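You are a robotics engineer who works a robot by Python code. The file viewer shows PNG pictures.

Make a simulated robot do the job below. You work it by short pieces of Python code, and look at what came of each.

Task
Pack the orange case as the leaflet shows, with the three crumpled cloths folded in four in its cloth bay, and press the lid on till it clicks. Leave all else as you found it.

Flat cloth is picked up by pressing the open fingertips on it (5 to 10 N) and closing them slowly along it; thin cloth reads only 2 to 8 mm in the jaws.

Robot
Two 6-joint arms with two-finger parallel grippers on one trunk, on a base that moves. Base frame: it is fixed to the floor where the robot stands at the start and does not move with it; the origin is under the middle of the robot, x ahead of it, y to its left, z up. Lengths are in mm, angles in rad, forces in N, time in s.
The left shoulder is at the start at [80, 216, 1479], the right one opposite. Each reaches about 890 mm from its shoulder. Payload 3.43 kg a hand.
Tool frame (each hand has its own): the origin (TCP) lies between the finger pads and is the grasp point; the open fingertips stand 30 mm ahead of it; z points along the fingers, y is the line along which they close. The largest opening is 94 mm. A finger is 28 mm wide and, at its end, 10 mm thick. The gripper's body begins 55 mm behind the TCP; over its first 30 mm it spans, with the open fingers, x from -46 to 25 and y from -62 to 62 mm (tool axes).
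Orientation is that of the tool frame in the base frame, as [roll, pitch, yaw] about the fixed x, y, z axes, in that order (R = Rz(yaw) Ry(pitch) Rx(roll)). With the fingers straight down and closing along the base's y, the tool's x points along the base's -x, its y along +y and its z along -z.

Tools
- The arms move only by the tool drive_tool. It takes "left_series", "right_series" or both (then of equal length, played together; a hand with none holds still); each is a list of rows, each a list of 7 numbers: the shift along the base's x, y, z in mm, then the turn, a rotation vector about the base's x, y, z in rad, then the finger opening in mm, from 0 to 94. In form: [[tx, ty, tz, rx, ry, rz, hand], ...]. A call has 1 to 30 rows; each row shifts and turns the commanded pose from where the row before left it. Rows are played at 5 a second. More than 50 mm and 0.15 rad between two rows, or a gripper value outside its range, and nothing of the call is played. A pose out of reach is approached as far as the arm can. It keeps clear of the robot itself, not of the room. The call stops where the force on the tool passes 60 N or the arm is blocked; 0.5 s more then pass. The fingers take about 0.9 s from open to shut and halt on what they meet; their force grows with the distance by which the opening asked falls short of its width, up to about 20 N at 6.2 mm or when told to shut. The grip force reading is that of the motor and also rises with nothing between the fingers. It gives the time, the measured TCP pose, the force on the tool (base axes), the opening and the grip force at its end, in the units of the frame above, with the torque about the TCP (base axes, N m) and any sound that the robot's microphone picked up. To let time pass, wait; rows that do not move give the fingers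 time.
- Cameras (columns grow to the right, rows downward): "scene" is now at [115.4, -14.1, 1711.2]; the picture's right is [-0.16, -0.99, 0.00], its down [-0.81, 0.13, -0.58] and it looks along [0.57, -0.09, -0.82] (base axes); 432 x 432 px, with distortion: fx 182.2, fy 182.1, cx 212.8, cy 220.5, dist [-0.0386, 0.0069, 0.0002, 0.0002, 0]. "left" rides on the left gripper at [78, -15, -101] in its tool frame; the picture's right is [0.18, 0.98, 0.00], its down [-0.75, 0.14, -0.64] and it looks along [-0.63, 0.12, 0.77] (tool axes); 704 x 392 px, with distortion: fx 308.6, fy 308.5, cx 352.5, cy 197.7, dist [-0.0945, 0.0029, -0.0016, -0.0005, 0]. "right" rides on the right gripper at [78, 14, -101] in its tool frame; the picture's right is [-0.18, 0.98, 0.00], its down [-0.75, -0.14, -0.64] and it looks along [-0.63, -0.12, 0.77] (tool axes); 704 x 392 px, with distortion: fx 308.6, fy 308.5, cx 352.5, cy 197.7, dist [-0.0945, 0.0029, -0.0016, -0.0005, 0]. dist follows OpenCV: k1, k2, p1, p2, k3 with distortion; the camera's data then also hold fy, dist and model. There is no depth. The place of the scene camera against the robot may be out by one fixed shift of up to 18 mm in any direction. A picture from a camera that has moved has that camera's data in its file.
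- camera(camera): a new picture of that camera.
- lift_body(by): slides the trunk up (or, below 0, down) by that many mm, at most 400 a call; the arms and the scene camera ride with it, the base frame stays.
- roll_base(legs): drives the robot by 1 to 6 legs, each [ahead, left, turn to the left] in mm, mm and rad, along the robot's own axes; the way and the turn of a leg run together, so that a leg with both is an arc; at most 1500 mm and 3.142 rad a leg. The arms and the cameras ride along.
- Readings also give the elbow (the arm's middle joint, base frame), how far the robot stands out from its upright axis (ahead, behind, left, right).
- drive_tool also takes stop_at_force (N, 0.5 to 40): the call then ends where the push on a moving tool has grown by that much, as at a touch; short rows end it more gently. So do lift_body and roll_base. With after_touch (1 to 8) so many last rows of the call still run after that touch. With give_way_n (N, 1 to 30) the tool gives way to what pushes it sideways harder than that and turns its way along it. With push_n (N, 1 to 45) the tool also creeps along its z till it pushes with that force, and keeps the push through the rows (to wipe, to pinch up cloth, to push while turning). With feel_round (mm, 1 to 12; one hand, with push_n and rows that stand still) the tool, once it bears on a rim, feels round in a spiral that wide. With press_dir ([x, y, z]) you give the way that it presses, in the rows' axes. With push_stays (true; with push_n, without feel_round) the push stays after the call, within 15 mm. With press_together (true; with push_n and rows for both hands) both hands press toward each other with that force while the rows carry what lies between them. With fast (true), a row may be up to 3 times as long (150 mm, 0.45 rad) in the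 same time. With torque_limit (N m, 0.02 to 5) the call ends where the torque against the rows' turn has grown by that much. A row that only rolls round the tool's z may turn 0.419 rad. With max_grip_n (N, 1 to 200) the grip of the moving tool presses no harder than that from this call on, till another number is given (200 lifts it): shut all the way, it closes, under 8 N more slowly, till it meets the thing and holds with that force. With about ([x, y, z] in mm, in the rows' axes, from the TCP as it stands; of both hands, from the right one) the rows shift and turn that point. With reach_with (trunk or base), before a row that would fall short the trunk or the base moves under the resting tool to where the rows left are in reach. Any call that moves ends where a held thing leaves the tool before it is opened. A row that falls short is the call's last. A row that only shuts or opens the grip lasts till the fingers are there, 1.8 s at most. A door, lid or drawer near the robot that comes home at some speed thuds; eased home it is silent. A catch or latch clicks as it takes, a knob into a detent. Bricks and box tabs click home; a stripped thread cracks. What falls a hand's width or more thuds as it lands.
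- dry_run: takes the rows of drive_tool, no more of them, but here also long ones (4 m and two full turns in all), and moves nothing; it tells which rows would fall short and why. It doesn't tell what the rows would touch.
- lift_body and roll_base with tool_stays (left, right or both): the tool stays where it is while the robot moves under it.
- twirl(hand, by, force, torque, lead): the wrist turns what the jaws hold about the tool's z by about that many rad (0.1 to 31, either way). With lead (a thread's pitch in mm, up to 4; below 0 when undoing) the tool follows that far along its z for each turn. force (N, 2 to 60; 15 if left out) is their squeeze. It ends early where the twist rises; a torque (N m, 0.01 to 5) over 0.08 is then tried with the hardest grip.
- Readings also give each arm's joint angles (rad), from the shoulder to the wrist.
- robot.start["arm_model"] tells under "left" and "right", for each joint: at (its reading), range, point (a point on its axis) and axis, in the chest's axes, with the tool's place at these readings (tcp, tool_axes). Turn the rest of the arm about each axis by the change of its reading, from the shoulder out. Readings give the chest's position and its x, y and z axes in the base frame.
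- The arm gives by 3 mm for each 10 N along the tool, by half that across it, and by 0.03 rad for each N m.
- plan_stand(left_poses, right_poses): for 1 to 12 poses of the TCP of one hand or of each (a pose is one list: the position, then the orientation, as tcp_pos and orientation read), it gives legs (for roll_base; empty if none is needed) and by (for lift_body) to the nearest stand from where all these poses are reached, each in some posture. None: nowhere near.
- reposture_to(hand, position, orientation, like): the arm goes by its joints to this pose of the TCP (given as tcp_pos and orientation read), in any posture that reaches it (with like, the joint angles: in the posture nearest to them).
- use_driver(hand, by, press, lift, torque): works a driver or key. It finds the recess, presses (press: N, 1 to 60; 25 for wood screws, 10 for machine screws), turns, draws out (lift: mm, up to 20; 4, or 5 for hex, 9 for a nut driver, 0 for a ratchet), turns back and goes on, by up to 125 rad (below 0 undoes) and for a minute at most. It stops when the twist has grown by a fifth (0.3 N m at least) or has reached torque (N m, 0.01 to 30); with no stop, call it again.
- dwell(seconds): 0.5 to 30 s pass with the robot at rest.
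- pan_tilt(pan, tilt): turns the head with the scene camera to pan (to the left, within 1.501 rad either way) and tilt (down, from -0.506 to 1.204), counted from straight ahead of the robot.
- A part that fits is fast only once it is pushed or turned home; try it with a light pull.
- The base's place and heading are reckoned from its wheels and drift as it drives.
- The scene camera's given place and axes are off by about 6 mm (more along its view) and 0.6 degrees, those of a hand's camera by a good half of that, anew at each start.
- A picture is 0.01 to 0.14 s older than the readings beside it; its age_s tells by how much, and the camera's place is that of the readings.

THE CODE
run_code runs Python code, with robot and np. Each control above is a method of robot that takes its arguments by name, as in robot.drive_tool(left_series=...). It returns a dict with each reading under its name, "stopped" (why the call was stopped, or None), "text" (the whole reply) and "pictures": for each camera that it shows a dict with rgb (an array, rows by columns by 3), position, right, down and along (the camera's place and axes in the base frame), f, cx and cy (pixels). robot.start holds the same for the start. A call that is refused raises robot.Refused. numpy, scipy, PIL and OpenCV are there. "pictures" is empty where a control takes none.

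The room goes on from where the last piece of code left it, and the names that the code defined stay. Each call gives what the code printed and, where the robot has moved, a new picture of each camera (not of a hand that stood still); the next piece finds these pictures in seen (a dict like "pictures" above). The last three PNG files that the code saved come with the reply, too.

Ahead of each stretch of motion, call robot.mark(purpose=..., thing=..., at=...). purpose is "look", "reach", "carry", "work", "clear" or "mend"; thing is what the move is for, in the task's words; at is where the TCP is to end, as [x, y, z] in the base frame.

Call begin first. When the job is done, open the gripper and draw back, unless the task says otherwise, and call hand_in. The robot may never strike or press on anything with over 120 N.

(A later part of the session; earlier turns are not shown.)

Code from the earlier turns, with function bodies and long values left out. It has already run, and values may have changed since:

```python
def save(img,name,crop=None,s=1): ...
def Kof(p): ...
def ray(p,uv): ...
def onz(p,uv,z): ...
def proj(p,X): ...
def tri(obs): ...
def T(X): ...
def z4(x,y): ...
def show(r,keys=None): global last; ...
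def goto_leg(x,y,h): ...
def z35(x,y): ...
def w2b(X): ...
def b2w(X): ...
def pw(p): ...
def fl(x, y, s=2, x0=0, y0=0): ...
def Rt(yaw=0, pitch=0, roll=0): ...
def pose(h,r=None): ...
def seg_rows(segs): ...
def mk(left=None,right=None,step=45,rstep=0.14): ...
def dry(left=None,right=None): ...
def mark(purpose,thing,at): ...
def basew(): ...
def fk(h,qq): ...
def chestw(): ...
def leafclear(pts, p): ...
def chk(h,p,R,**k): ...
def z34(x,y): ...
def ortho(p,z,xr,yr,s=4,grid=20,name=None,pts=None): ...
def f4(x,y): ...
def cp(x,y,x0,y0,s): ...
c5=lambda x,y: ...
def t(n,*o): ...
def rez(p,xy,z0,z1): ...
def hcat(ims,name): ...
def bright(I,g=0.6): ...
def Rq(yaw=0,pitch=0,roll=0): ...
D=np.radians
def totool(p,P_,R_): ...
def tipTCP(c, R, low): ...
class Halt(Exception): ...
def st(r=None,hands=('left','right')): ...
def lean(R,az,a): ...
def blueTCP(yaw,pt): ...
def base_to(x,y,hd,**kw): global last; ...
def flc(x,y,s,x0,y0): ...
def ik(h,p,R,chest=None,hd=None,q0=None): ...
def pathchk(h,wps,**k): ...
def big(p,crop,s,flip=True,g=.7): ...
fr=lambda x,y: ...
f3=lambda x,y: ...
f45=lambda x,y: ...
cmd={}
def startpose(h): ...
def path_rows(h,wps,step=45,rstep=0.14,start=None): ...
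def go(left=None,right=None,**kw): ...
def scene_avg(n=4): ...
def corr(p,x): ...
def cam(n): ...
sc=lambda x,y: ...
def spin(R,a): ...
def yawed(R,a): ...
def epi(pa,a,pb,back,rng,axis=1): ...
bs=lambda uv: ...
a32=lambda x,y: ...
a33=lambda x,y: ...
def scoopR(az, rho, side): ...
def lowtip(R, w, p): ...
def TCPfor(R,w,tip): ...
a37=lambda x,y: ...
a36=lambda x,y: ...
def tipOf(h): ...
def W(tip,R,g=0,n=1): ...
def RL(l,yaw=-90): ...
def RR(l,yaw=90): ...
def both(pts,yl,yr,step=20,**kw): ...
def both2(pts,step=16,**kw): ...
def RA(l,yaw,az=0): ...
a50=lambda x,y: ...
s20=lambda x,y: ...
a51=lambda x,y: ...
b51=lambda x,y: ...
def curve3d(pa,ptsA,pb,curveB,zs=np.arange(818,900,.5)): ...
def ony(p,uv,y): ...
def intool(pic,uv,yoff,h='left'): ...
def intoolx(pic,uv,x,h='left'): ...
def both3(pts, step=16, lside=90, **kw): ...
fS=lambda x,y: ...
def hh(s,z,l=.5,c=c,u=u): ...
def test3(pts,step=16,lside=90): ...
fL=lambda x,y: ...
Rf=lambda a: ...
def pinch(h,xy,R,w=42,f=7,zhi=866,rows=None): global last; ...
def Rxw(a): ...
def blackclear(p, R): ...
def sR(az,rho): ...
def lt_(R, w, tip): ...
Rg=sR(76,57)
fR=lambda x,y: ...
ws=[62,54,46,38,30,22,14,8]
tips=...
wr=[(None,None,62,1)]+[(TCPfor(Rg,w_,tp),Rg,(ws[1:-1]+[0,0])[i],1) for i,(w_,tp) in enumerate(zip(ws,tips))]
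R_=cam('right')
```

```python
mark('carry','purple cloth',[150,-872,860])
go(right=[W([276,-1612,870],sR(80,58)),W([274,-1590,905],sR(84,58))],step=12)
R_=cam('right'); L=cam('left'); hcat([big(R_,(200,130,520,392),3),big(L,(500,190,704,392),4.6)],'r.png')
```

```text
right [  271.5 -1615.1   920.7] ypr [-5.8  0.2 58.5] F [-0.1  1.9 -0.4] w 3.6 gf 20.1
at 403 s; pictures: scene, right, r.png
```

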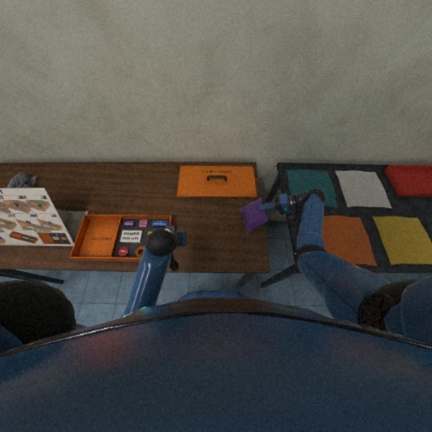

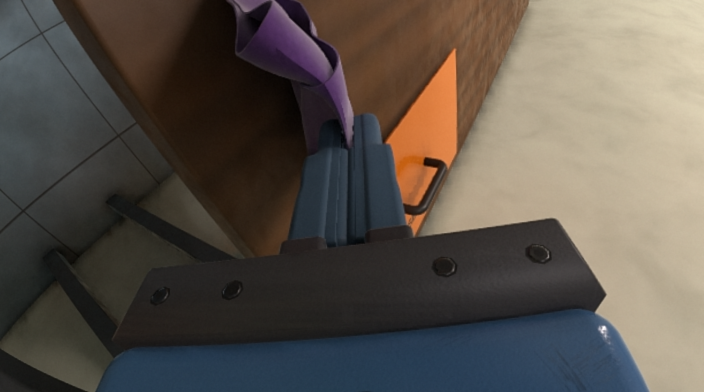

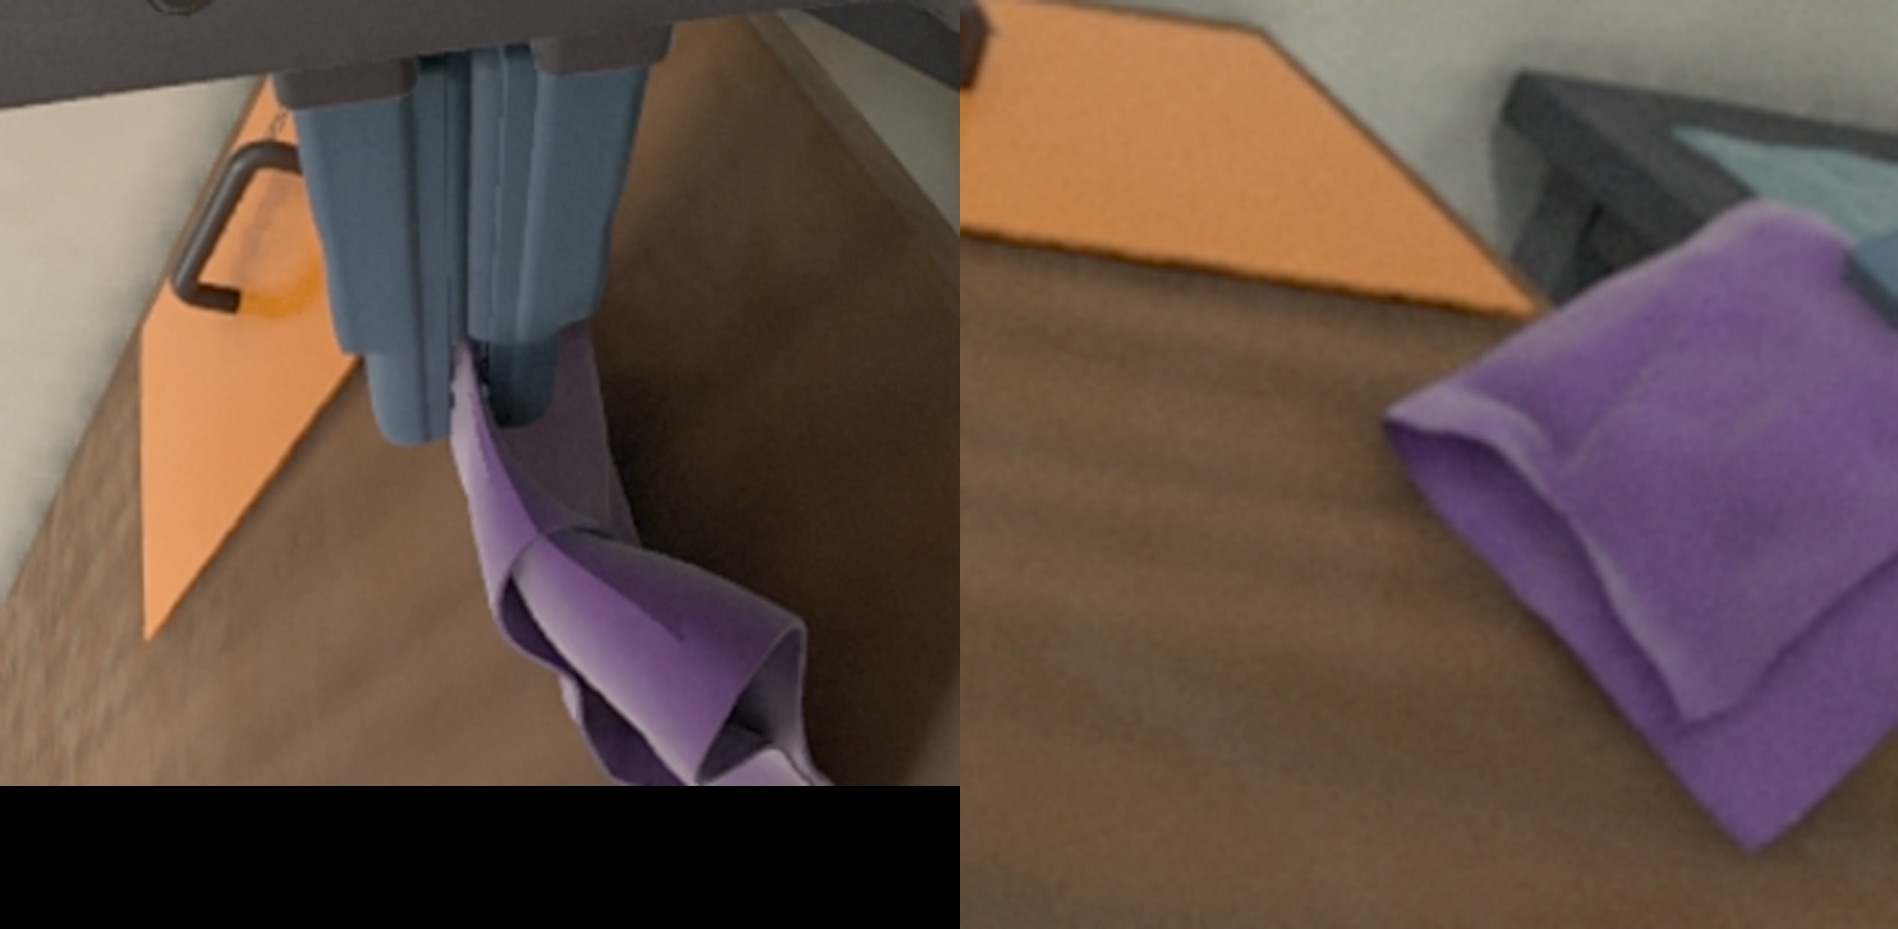

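```python
def Rc(rho): return Rxw(rho-57)@sR(76,57)
print(Rc(25)[:,2].round(2),Rc(25)[:,0].round(2))
wr=[W([240,-1560,975],Rc(60)),W([165,-1490,1000],Rc(60))]
wl=[([70,-1170,1015],Rq(0,.45),40)]
pathchk('right',wr); pathchk('left',wl)
go(left=wl,right=wr,step=25)
base_to(-267,-737,0)
R_=cam('right'); L=cam('left'); S=scene_avg(4)
bright(ortho(S,850,(0,320),(-1000,-680),s=2.6,grid=20),.6).save('o.png')
hcat([big(R_,(0,60,704,392),2.4)],'r.png')
```

```text
[ 0.2  0.4 -0.9] [-1.   0.2 -0.1]
right [  233.9 -1585.2   990. ] maxerr 0.0 leaf 871 elbowz 1087 [0.41, 0.16, 0.0, 1.55, 1.06, -1.79, 0.05]
right [  158.9 -1515.2  1015. ] maxerr 0.0 leaf 802 elbowz 1074 [0.3, -0.1, 0.0, 1.92, 1.07, -1.75, 0.2]
left [   70. -1170.  1015.] maxerr 0.0 leaf 473 elbowz 1094 [-0.05, -0.48, 0.0, 2.48, -0.02, -1.55, 0.04]
  left [   70.1 -1170.2  1015.2] ypr [ 0.1 25.9  0.1] F [ 0.6  0.6 -0.3] w 39.8 gf 0.0
  right [  158.6 -1515.2  1014.3] ypr [-14.1  -0.8  59.9] F [ 0.1 -0.2  0.2] w 3.6 gf 19.7
  left [  63.5 -536.9 1015.4] ypr [ 0.1 25.9  0.2] F [-1.   2.1  0. ] w 39.8 gf 0.1
  right [ 152.3 -882.1 1014.8] ypr [-14.1  -0.8  59.9] F [-1.   1.2  2.5] w 3.6 gf 20.1
base [-275.5 -743.4    0. ] (array([-273.7, -745.3, 1438.5]), np.float64(0.0027849284672091246))
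at 410 s; pictures: scene, right, left, o.png, r.png
```

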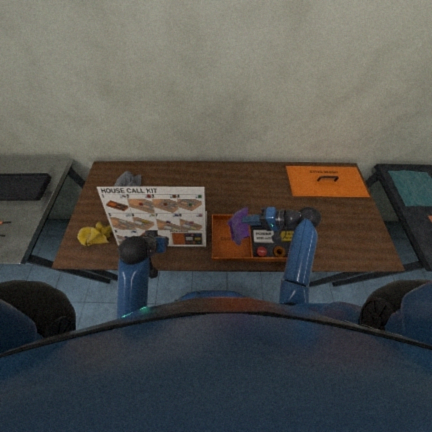

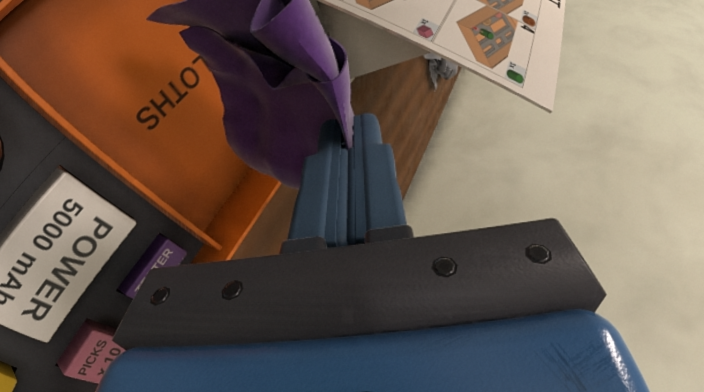

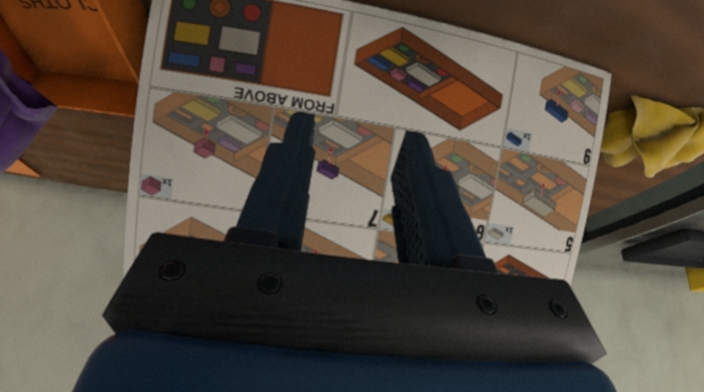

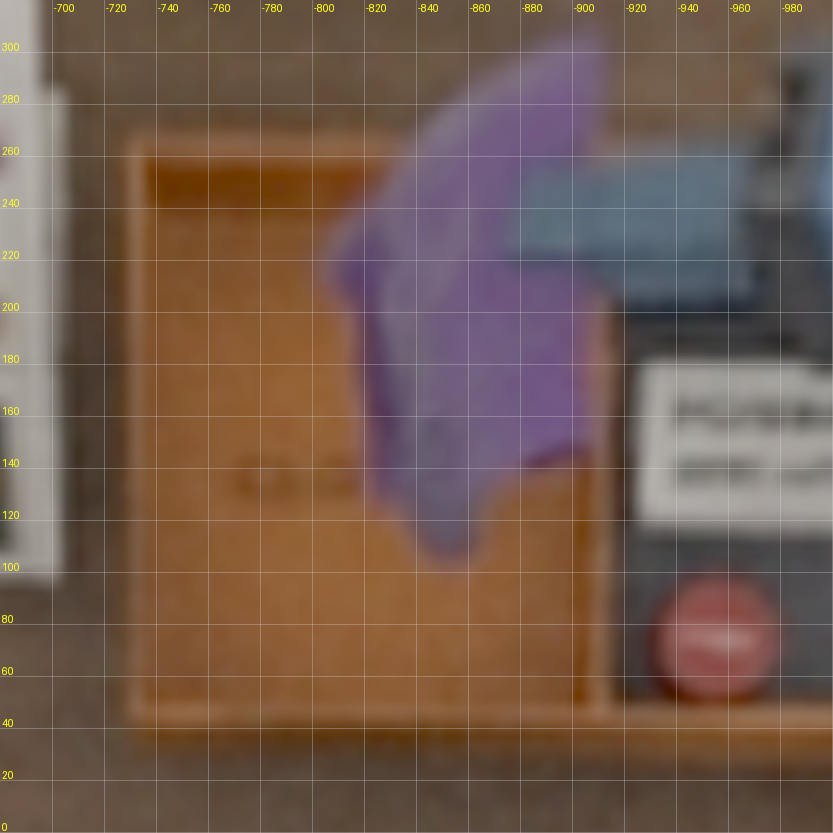

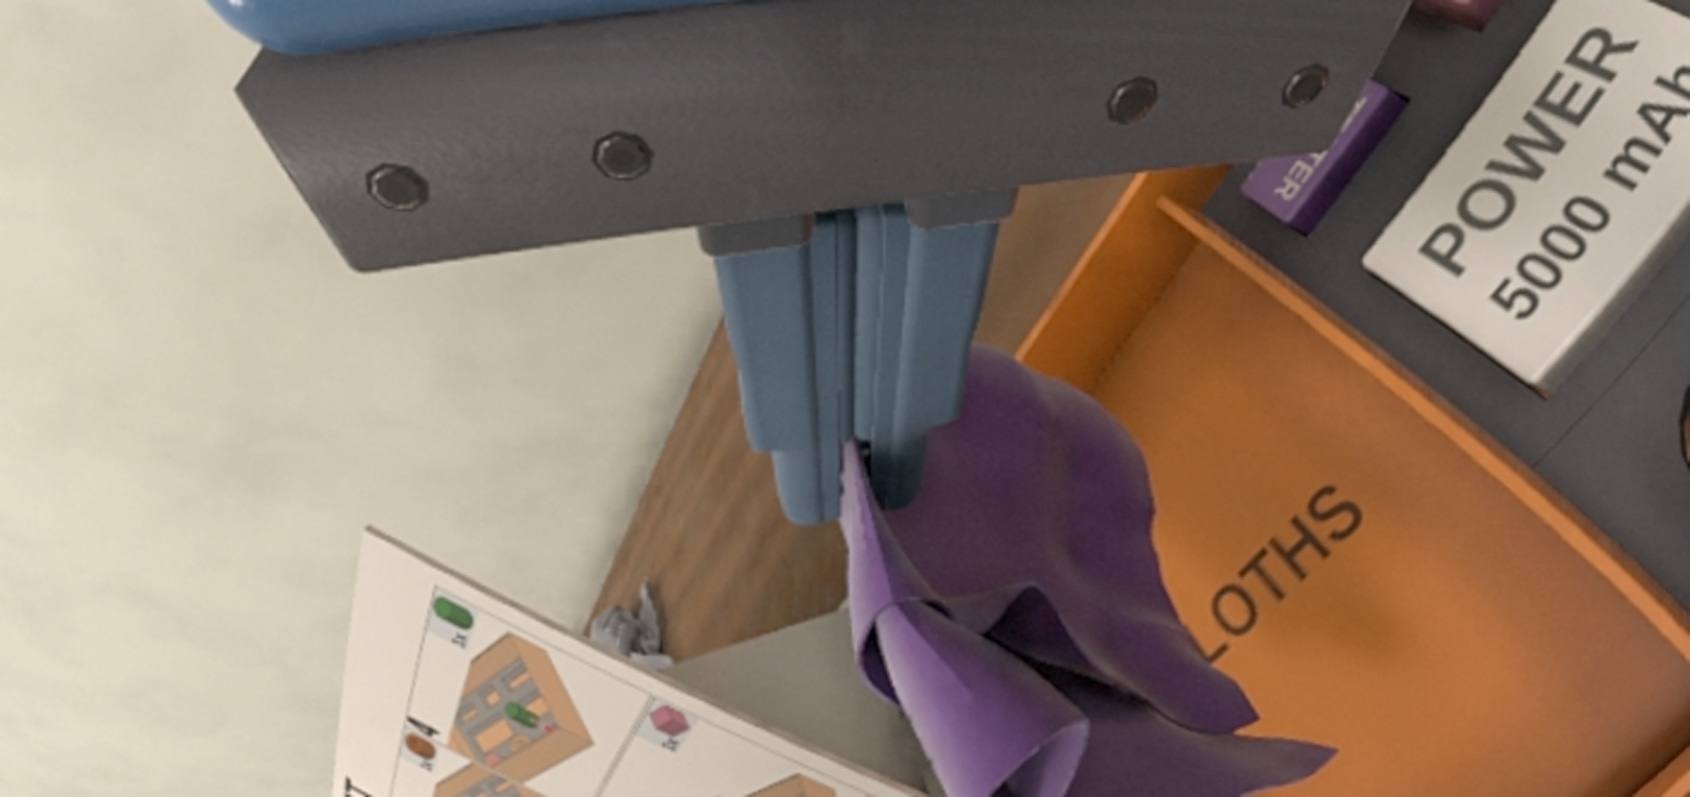

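```python
fR=lambda x,y: fl(x,y,2.4,0,60)
for q in [(1163,200),(1430,400),(1688,645)]: print('divider',np.round(onz(R_,fR(*q),865)))
for q in [(1140,175),(1018,355)]: print('far rim',np.round(onz(R_,fR(*q),871)))
for q in [(1197,247),(1090,390)]: print('floor',np.round(onz(R_,fR(*q),825)))
def sP(x,y,z): return proj(S,np.array([[x,y,z]]))[0]
t('inner corner',(R_,fR(1335,748)),(S,sP(103,-851,850)))
t('outer corner',(R_,fR(1258,718)),(S,sP(130,-826,850)))
t('far bottom',(L,(57,107)),(S,sP(220,-803,850)))
hcat([bright(ortho(S,872,(0,320),(-1000,-680),s=2.6,grid=20),.6),big(L,(560,200,704,392),4.3,g=.5)],'o.png')
```

```text
divider [ 241. -912.  865.]
divider [ 133. -913.  865.]
divider [  59. -911.  865.]
far rim [ 251. -915.  871.]
far rim [ 251. -832.  871.]
floor [ 248. -900.  825.]
floor [ 248. -825.  825.]
inner corner [  86.5 -845.6  892.1] [2. 2.]
outer corner [ 110.2 -824.4  879.5] [8.2 8.2]
far bottom [ 187.3 -797.6  916.7] [0.2 0.2]
at 410 s; pictures: o.png
```

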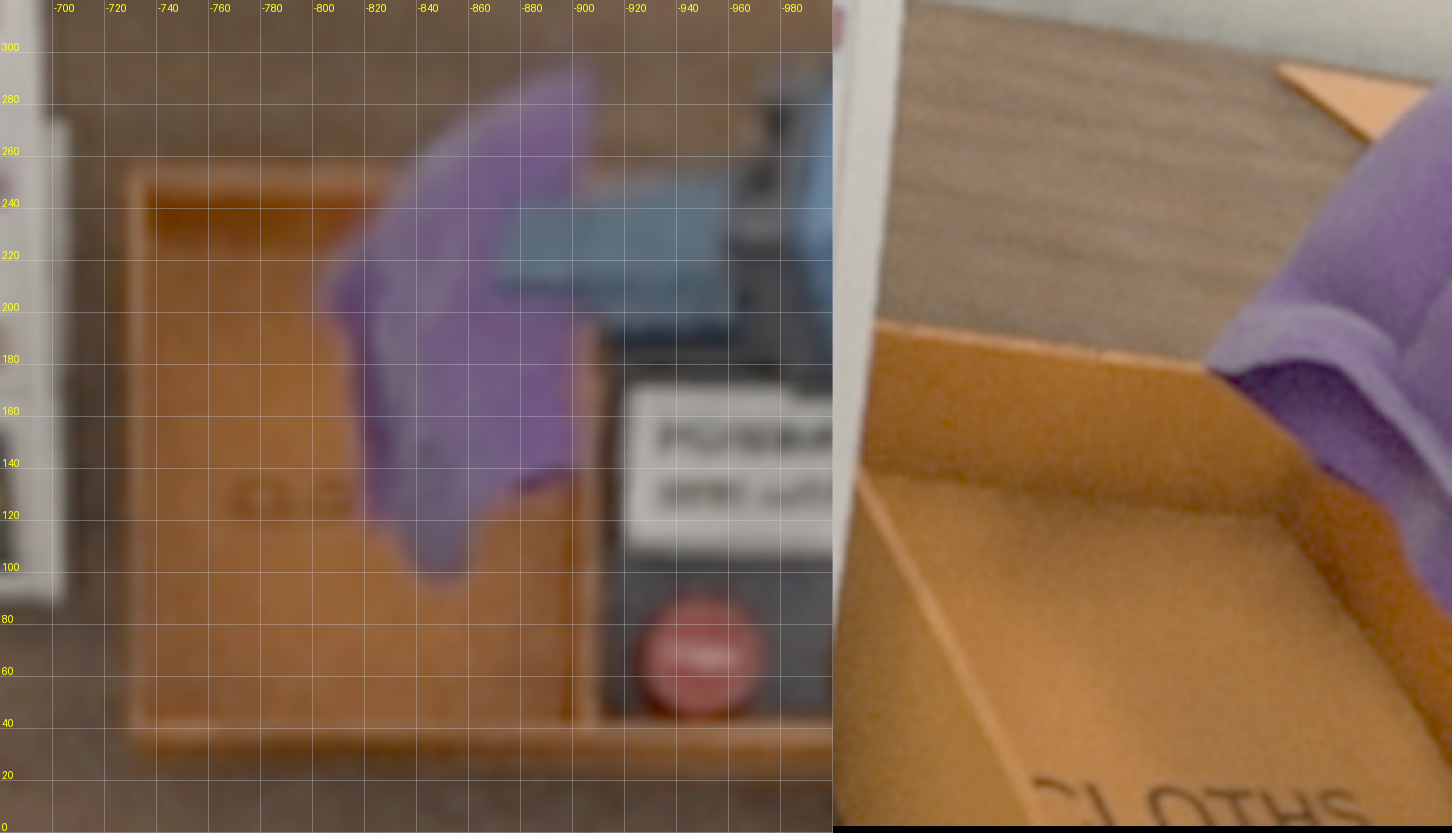

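```python
cmd.clear()
wr=[W([158,-795,978],Rc(44)),W([158,-772,948],Rc(37)),W([158,-786,924],Rc(35)),W([158,-832,886],Rc(33))]
pathchk('right',wr+[W([158,-866,845],Rc(28))])
go(right=wr,step=16)
R_=cam('right'); L=cam('left'); S=scene_avg(4)
hcat([big(R_,(200,100,620,392),2.6),bright(ortho(S,845,(0,300),(-1000,-700),s=2.6,grid=20),.6)],'r.png')
```

```text
right [ 151.9 -815.1  999.4] maxerr 0.0 leaf 112 elbowz 1074 [-0.02, -0.12, 0.0, 2.03, 0.73, -1.6, 0.38]
right [ 151.9 -789.4  971.7] maxerr 0.0 leaf 83 elbowz 1074 [-0.17, -0.12, 0.0, 1.99, 0.57, -1.52, 0.45]
right [ 151.9 -802.5  948.3] maxerr 0.0 leaf 92 elbowz 1075 [-0.15, -0.13, 0.0, 1.94, 0.54, -1.49, 0.39]
right [ 151.9 -847.7  910.9] maxerr 0.0 leaf 112 elbowz 1075 [-0.02, -0.15, 0.0, 1.85, 0.55, -1.47, 0.22]
right [ 151.9 -879.4  871.1] maxerr 0.0 leaf 149 elbowz 1075 [0.04, -0.14, 0.0, 1.75, 0.48, -1.42, 0.12]
  right [ 151.4 -846.7  910.7] ypr [-12.9   5.5  33.4] F [-2.3  3.1  0.9] w 3.5 gf 19.5
at 413 s; pictures: scene, right, r.png
```

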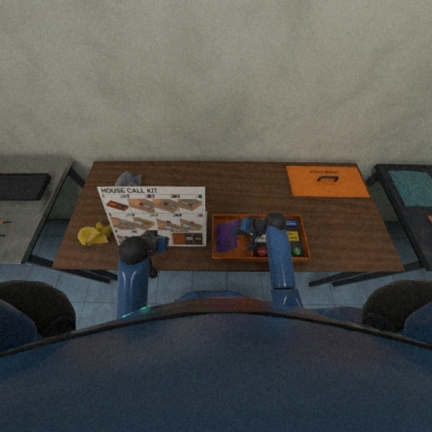

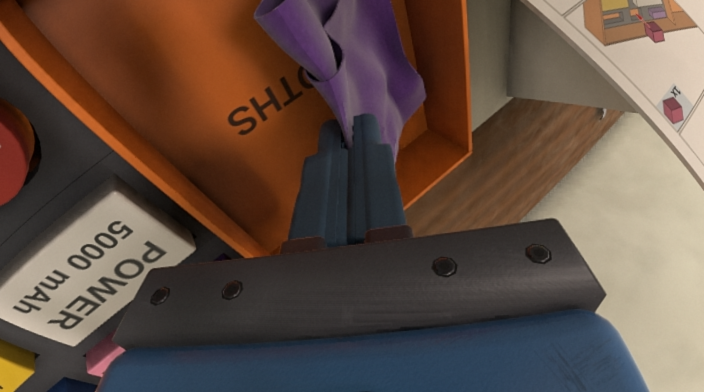

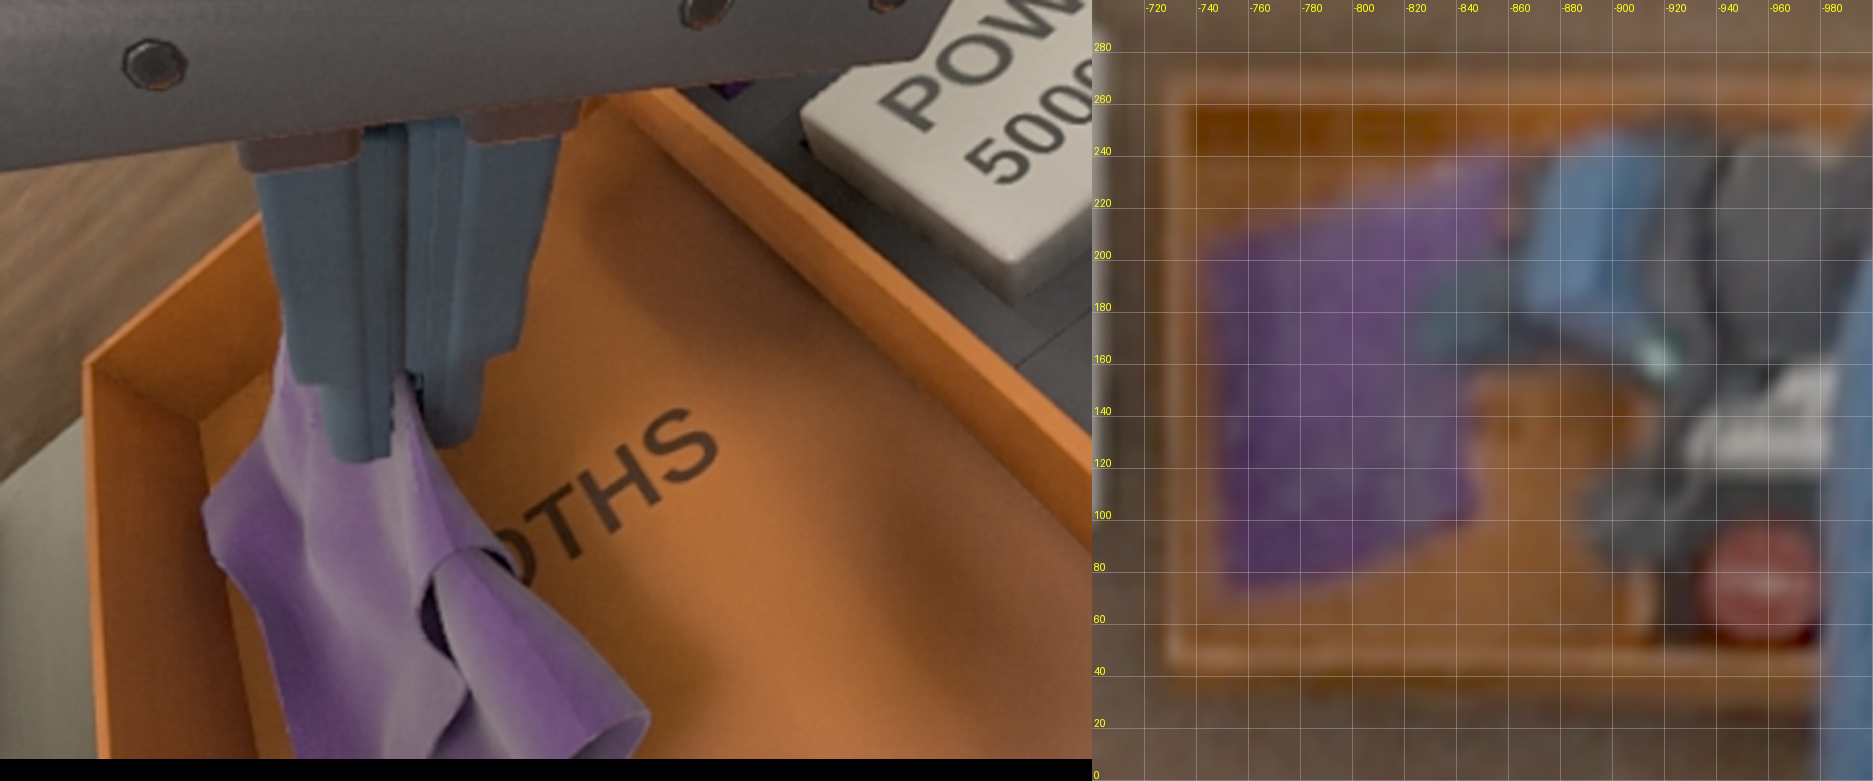

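```python
Re=Rc(27)
go(right=[W([158,-856,864],Rc(30)),W([158,-869,845],Re),W([158,-867,846],Re,18,3)],step=12,quiet=True)
mark('clear','purple cloth',[130,-900,1010])
go(right=[W([156,-878,872],Re,18),W([145,-880,930],Rc(18),26)],step=16)
R_=cam('right'); L=cam('left'); S=scene_avg(4)
hcat([big(R_,(100,60,620,392),2.2),bright(ortho(S,835,(0,300),(-1000,-700),s=2.6,grid=20),.6)],'r.png')
```

```text
right [ 139.  -888.1  958.2] ypr [-10.9   8.6  18.4] F [-2.  -0.1 -1.9] w 26.5 gf 0.2
at 417 s; pictures: scene, right, r.png
```

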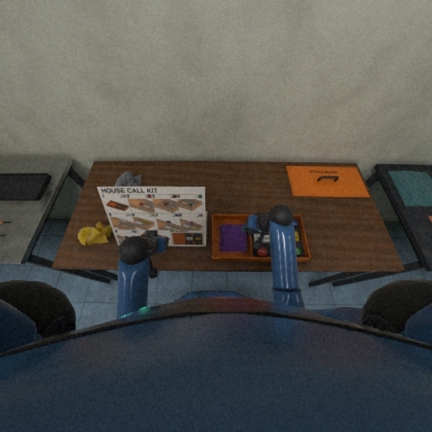

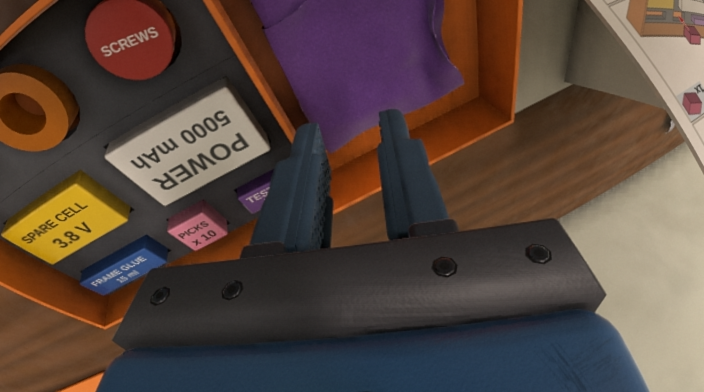

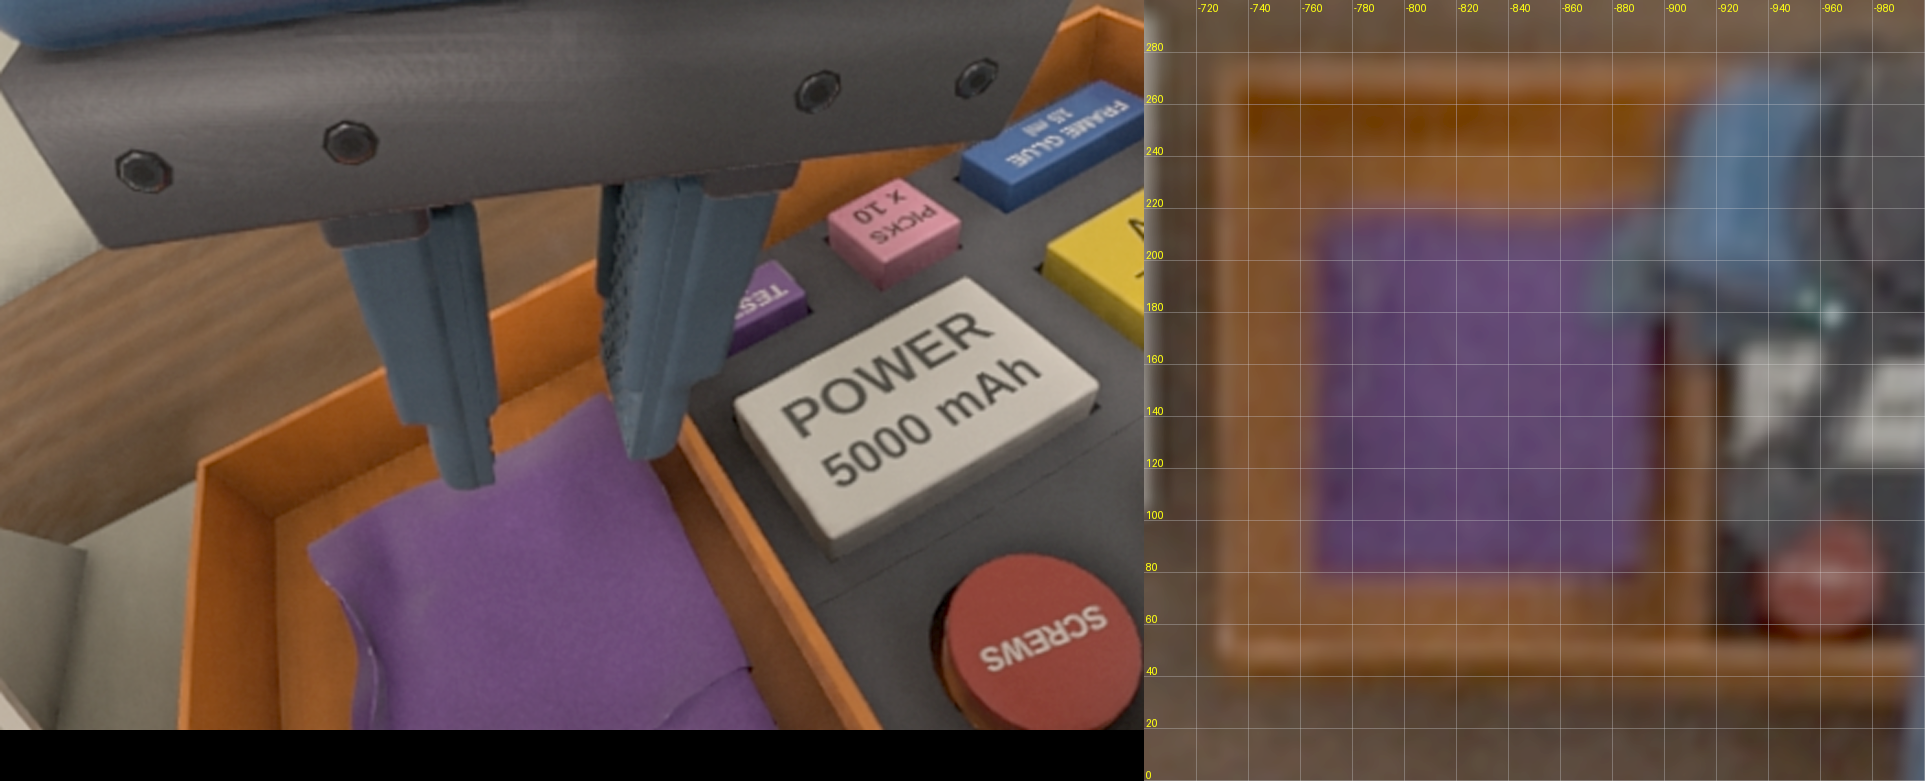

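```python
go(right=[([68,-930,1015],Rq(0,.45),30)],quiet=True)
mark('reach','yellow cloth',[150,-170,900])
base_to(-275,-390,0)
cmd.clear()
L=cam('left'); S=scene_avg(4); LY0=L
hcat([big(L,(200,170,560,392),4,g=.6)],'l.png')
bright(ortho(S,840,(0,620),(-420,60),s=1.6,grid=50),.6).save('o.png')
```

```text
left [  65.9 -184.5 1015. ] ypr [-0.1 25.9  0. ] F [-1.4  0.3  0.3] w 39.8 gf 0.2
  right [  68.9 -579.3 1015.3] ypr [-0.1 25.9  0.3] F [-1.2  0.3  1.9] w 29.5 gf 0.0
base [-271.1 -391.1    0. ] (array([-272.1, -390.6, 1438.5]), np.float64(-0.0012869351224601977))
at 421 s; pictures: scene, right, left, l.png, o.png
```

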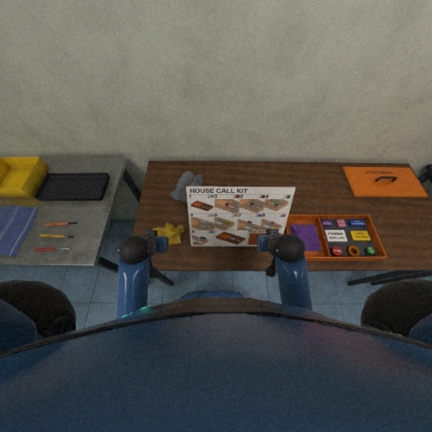

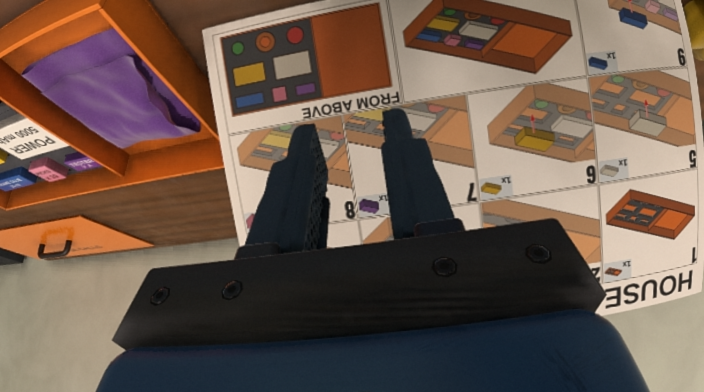

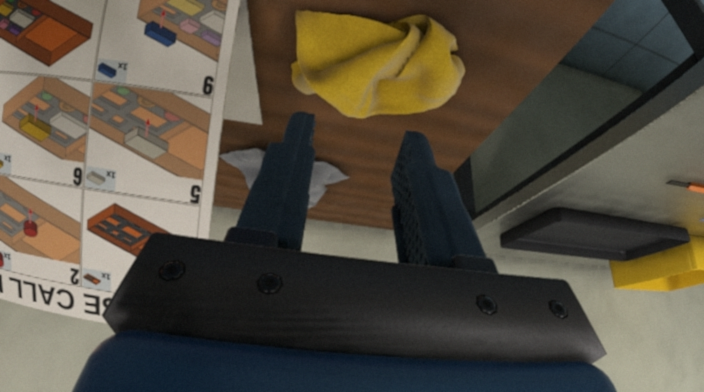

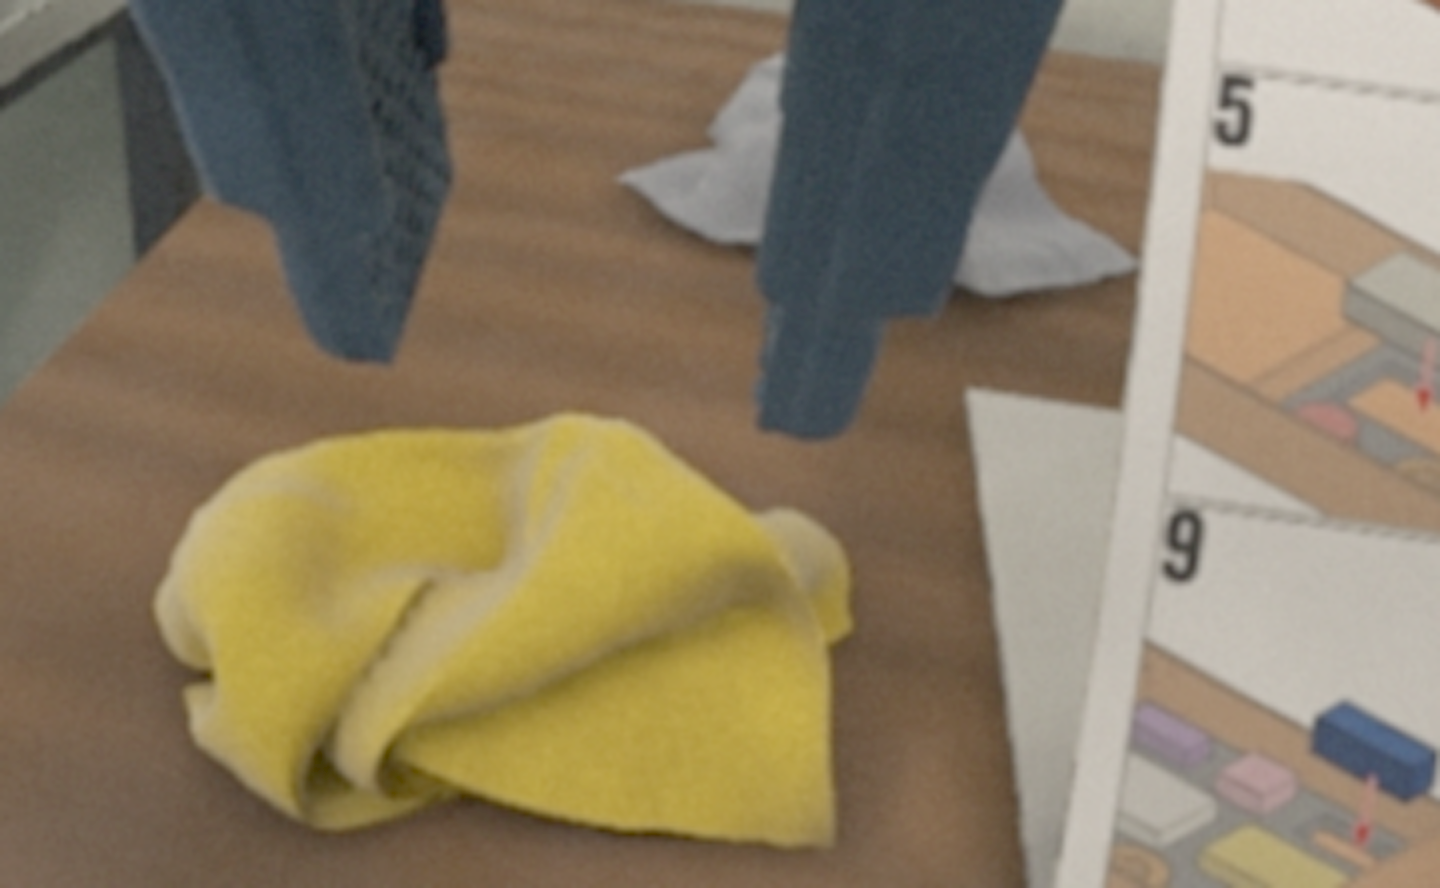

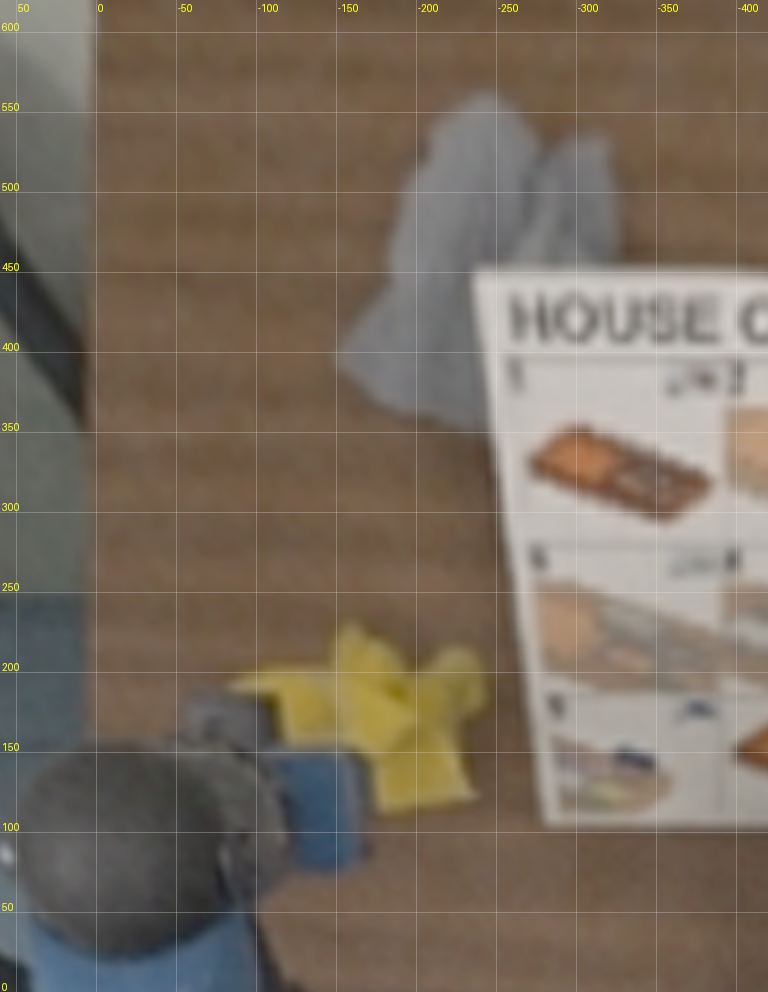

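```python
fL=lambda x,y: fl(x,y,4,200,170)
for q in [(833,846),(825,640),(790,560),(600,825),(400,770)]: print(q,np.round(onz(L,fL(*q),825)),np.round(onz(L,fL(*q),845)))
for q in [(1060,886),(1172,0)]:
    d=ray(L,fL(*q))[0]; o=L['position']; n=np.array([1,0,-0.538]); k=(n@np.array([112,0,825])-n@o)/(n@d); print('leaflet edge',np.round(o+k*d))
Ry=Rq(D(-58))
wl=[([105,-200,975],RA(.2,-35),44),([132,-212,925],Ry,44)]
pathchk('left',wl)
go(left=wl,step=30)
L=cam('left'); hcat([big(L,(180,130,560,392),4,g=.6)],'l.png')
```

```text
(833, 846) [ 127. -240.  825.] [ 113. -237.  845.]
(825, 640) [ 184. -238.  825.] [ 165. -235.  845.]
(790, 560) [ 210. -228.  825.] [ 189. -226.  845.]
(600, 825) [ 121. -190.  825.] [ 108. -191.  845.]
(400, 770) [ 124. -145.  825.] [ 111. -149.  845.]
leaflet edge [ 118. -285.  836.]
leaflet edge [ 204. -282.  997.]
left [ 105. -200.  975.] maxerr 0.0 leaf 123 elbowz 1077 [-0.1, -0.23, 0.0, 2.23, -0.02, -1.8, -0.52]
left [ 132. -212.  925.] maxerr 0.0 leaf 88 elbowz 1074 [-0.11, -0.07, 0.0, 1.93, -0.0, -1.86, -0.9]
  left [ 131.8 -213.1  924.8] ypr [-58.4   0.1   0.1] F [-1.4 -0.   1. ] w 43.8 gf 0.2
at 423 s; pictures: scene, left, l.png
```

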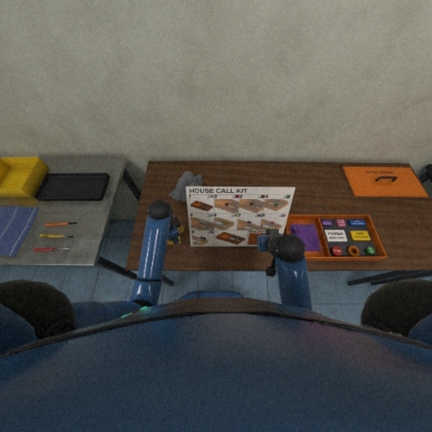

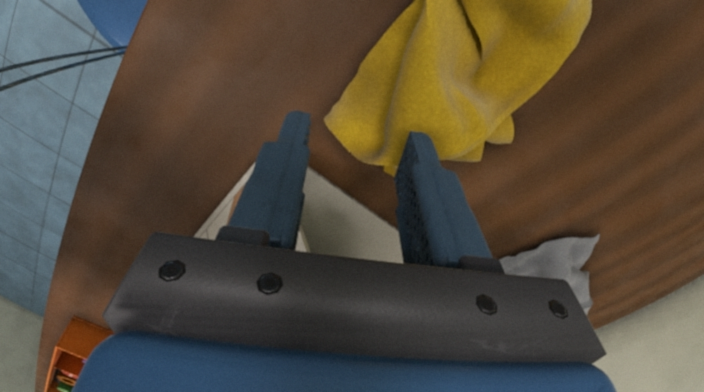

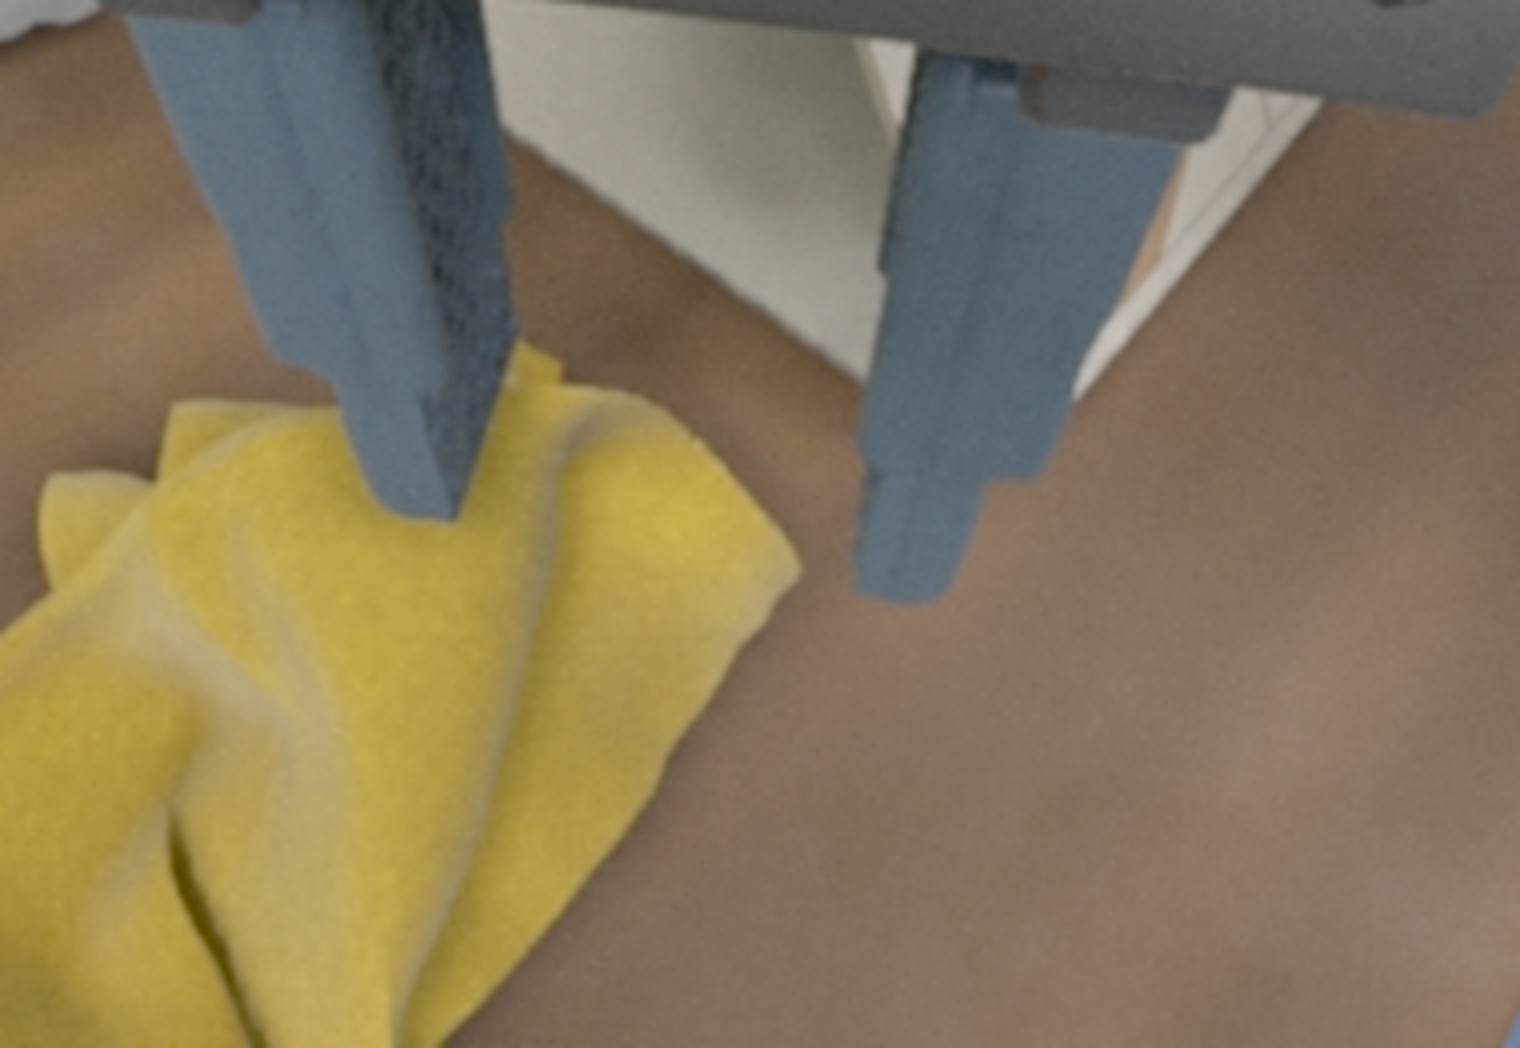

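```python
f0=lambda x,y: fl(x,y,4,200,170); f1=lambda x,y: fl(x,y,4,180,130)
t('corner',(LY0,f0(833,846)),(L,f1(801,568)))
t('right edge top',(LY0,f0(790,570)),(L,f1(610,392)))
def match(pa,ua,pb,poly,fb):
    hl=np.vstack([np.linspace(a,b,30) for a,b in zip(poly[:-1],poly[1:])])
    c=[tri([(pa,ua),(pb,fb(*q))]) for q in hl]; i=np.argmin([e[0] for X,e in c]); return np.round(c[i][0],1),round(c[i][1][0],1)
for q in [(831,780),(829,710),(825,640)]: print('right edge',match(LY0,f0(*q),L,[(801,568),(770,520),(700,440),(650,400),(610,392)],f1))
for q in [(740,840),(640,830),(540,810)]: print('near edge',match(LY0,f0(*q),L,[(801,568),(735,660),(680,740),(640,810),(560,915),(440,1045)],f1))
for q in [(740,580),(640,635),(540,680)]: print('roll',match(LY0,f0(*q),L,[(610,400),(565,450),(550,570),(520,690),(480,850),(410,990)],f1))
```

```text
corner [ 129.9 -241.4  821.2] [0.6 0.6]
right edge top [ 155.3 -222.3  874.4] [0. 0.]
right edge (array([ 133.6, -237.6,  837.5]), np.float64(0.0))
right edge (array([ 141.9, -235.1,  849.3]), np.float64(0.0))
right edge (array([ 152.5, -232.5,  858.5]), np.float64(0.0))
near edge (array([ 128. , -220.8,  819.6]), np.float64(0.1))
near edge (array([ 124. , -198.9,  822.2]), np.float64(0.1))
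near edge (array([ 119.8, -177.3,  828.2]), np.float64(0.0))
roll (array([ 155.2, -212.2,  869.3]), np.float64(0.1))
roll (array([ 141.7, -192.6,  861.9]), np.float64(0.0))
roll (array([ 130.8, -173.3,  855.2]), np.float64(0.1))
at 423 s; pictures: none, as the robot has not moved
```

```python
Ry=Rq(D(-65))
pathchk('left',[([129,-229,852],Ry,38)])
go(left=[([127,-229,900],Ry,38),([128,-229,875],Ry,38)],step=14,quiet=True)
go(left=[([129,-229,858],Ry,38)],step=8)
L=cam('left'); hcat([big(L,(220,150,500,392),4,g=.6)],'l.png')
```

```text
left [ 129. -229.  852.] maxerr 0.0 leaf 64 elbowz 1074 [-0.16, -0.09, 0.0, 1.72, -0.0, -1.63, -0.97]
  left [ 128.9 -229.3  857.9] ypr [-65.1  -0.1  -0. ] F [-0.7  0.2  2. ] w 37.7 gf 0.0
at 426 s; pictures: scene, left, l.png
```

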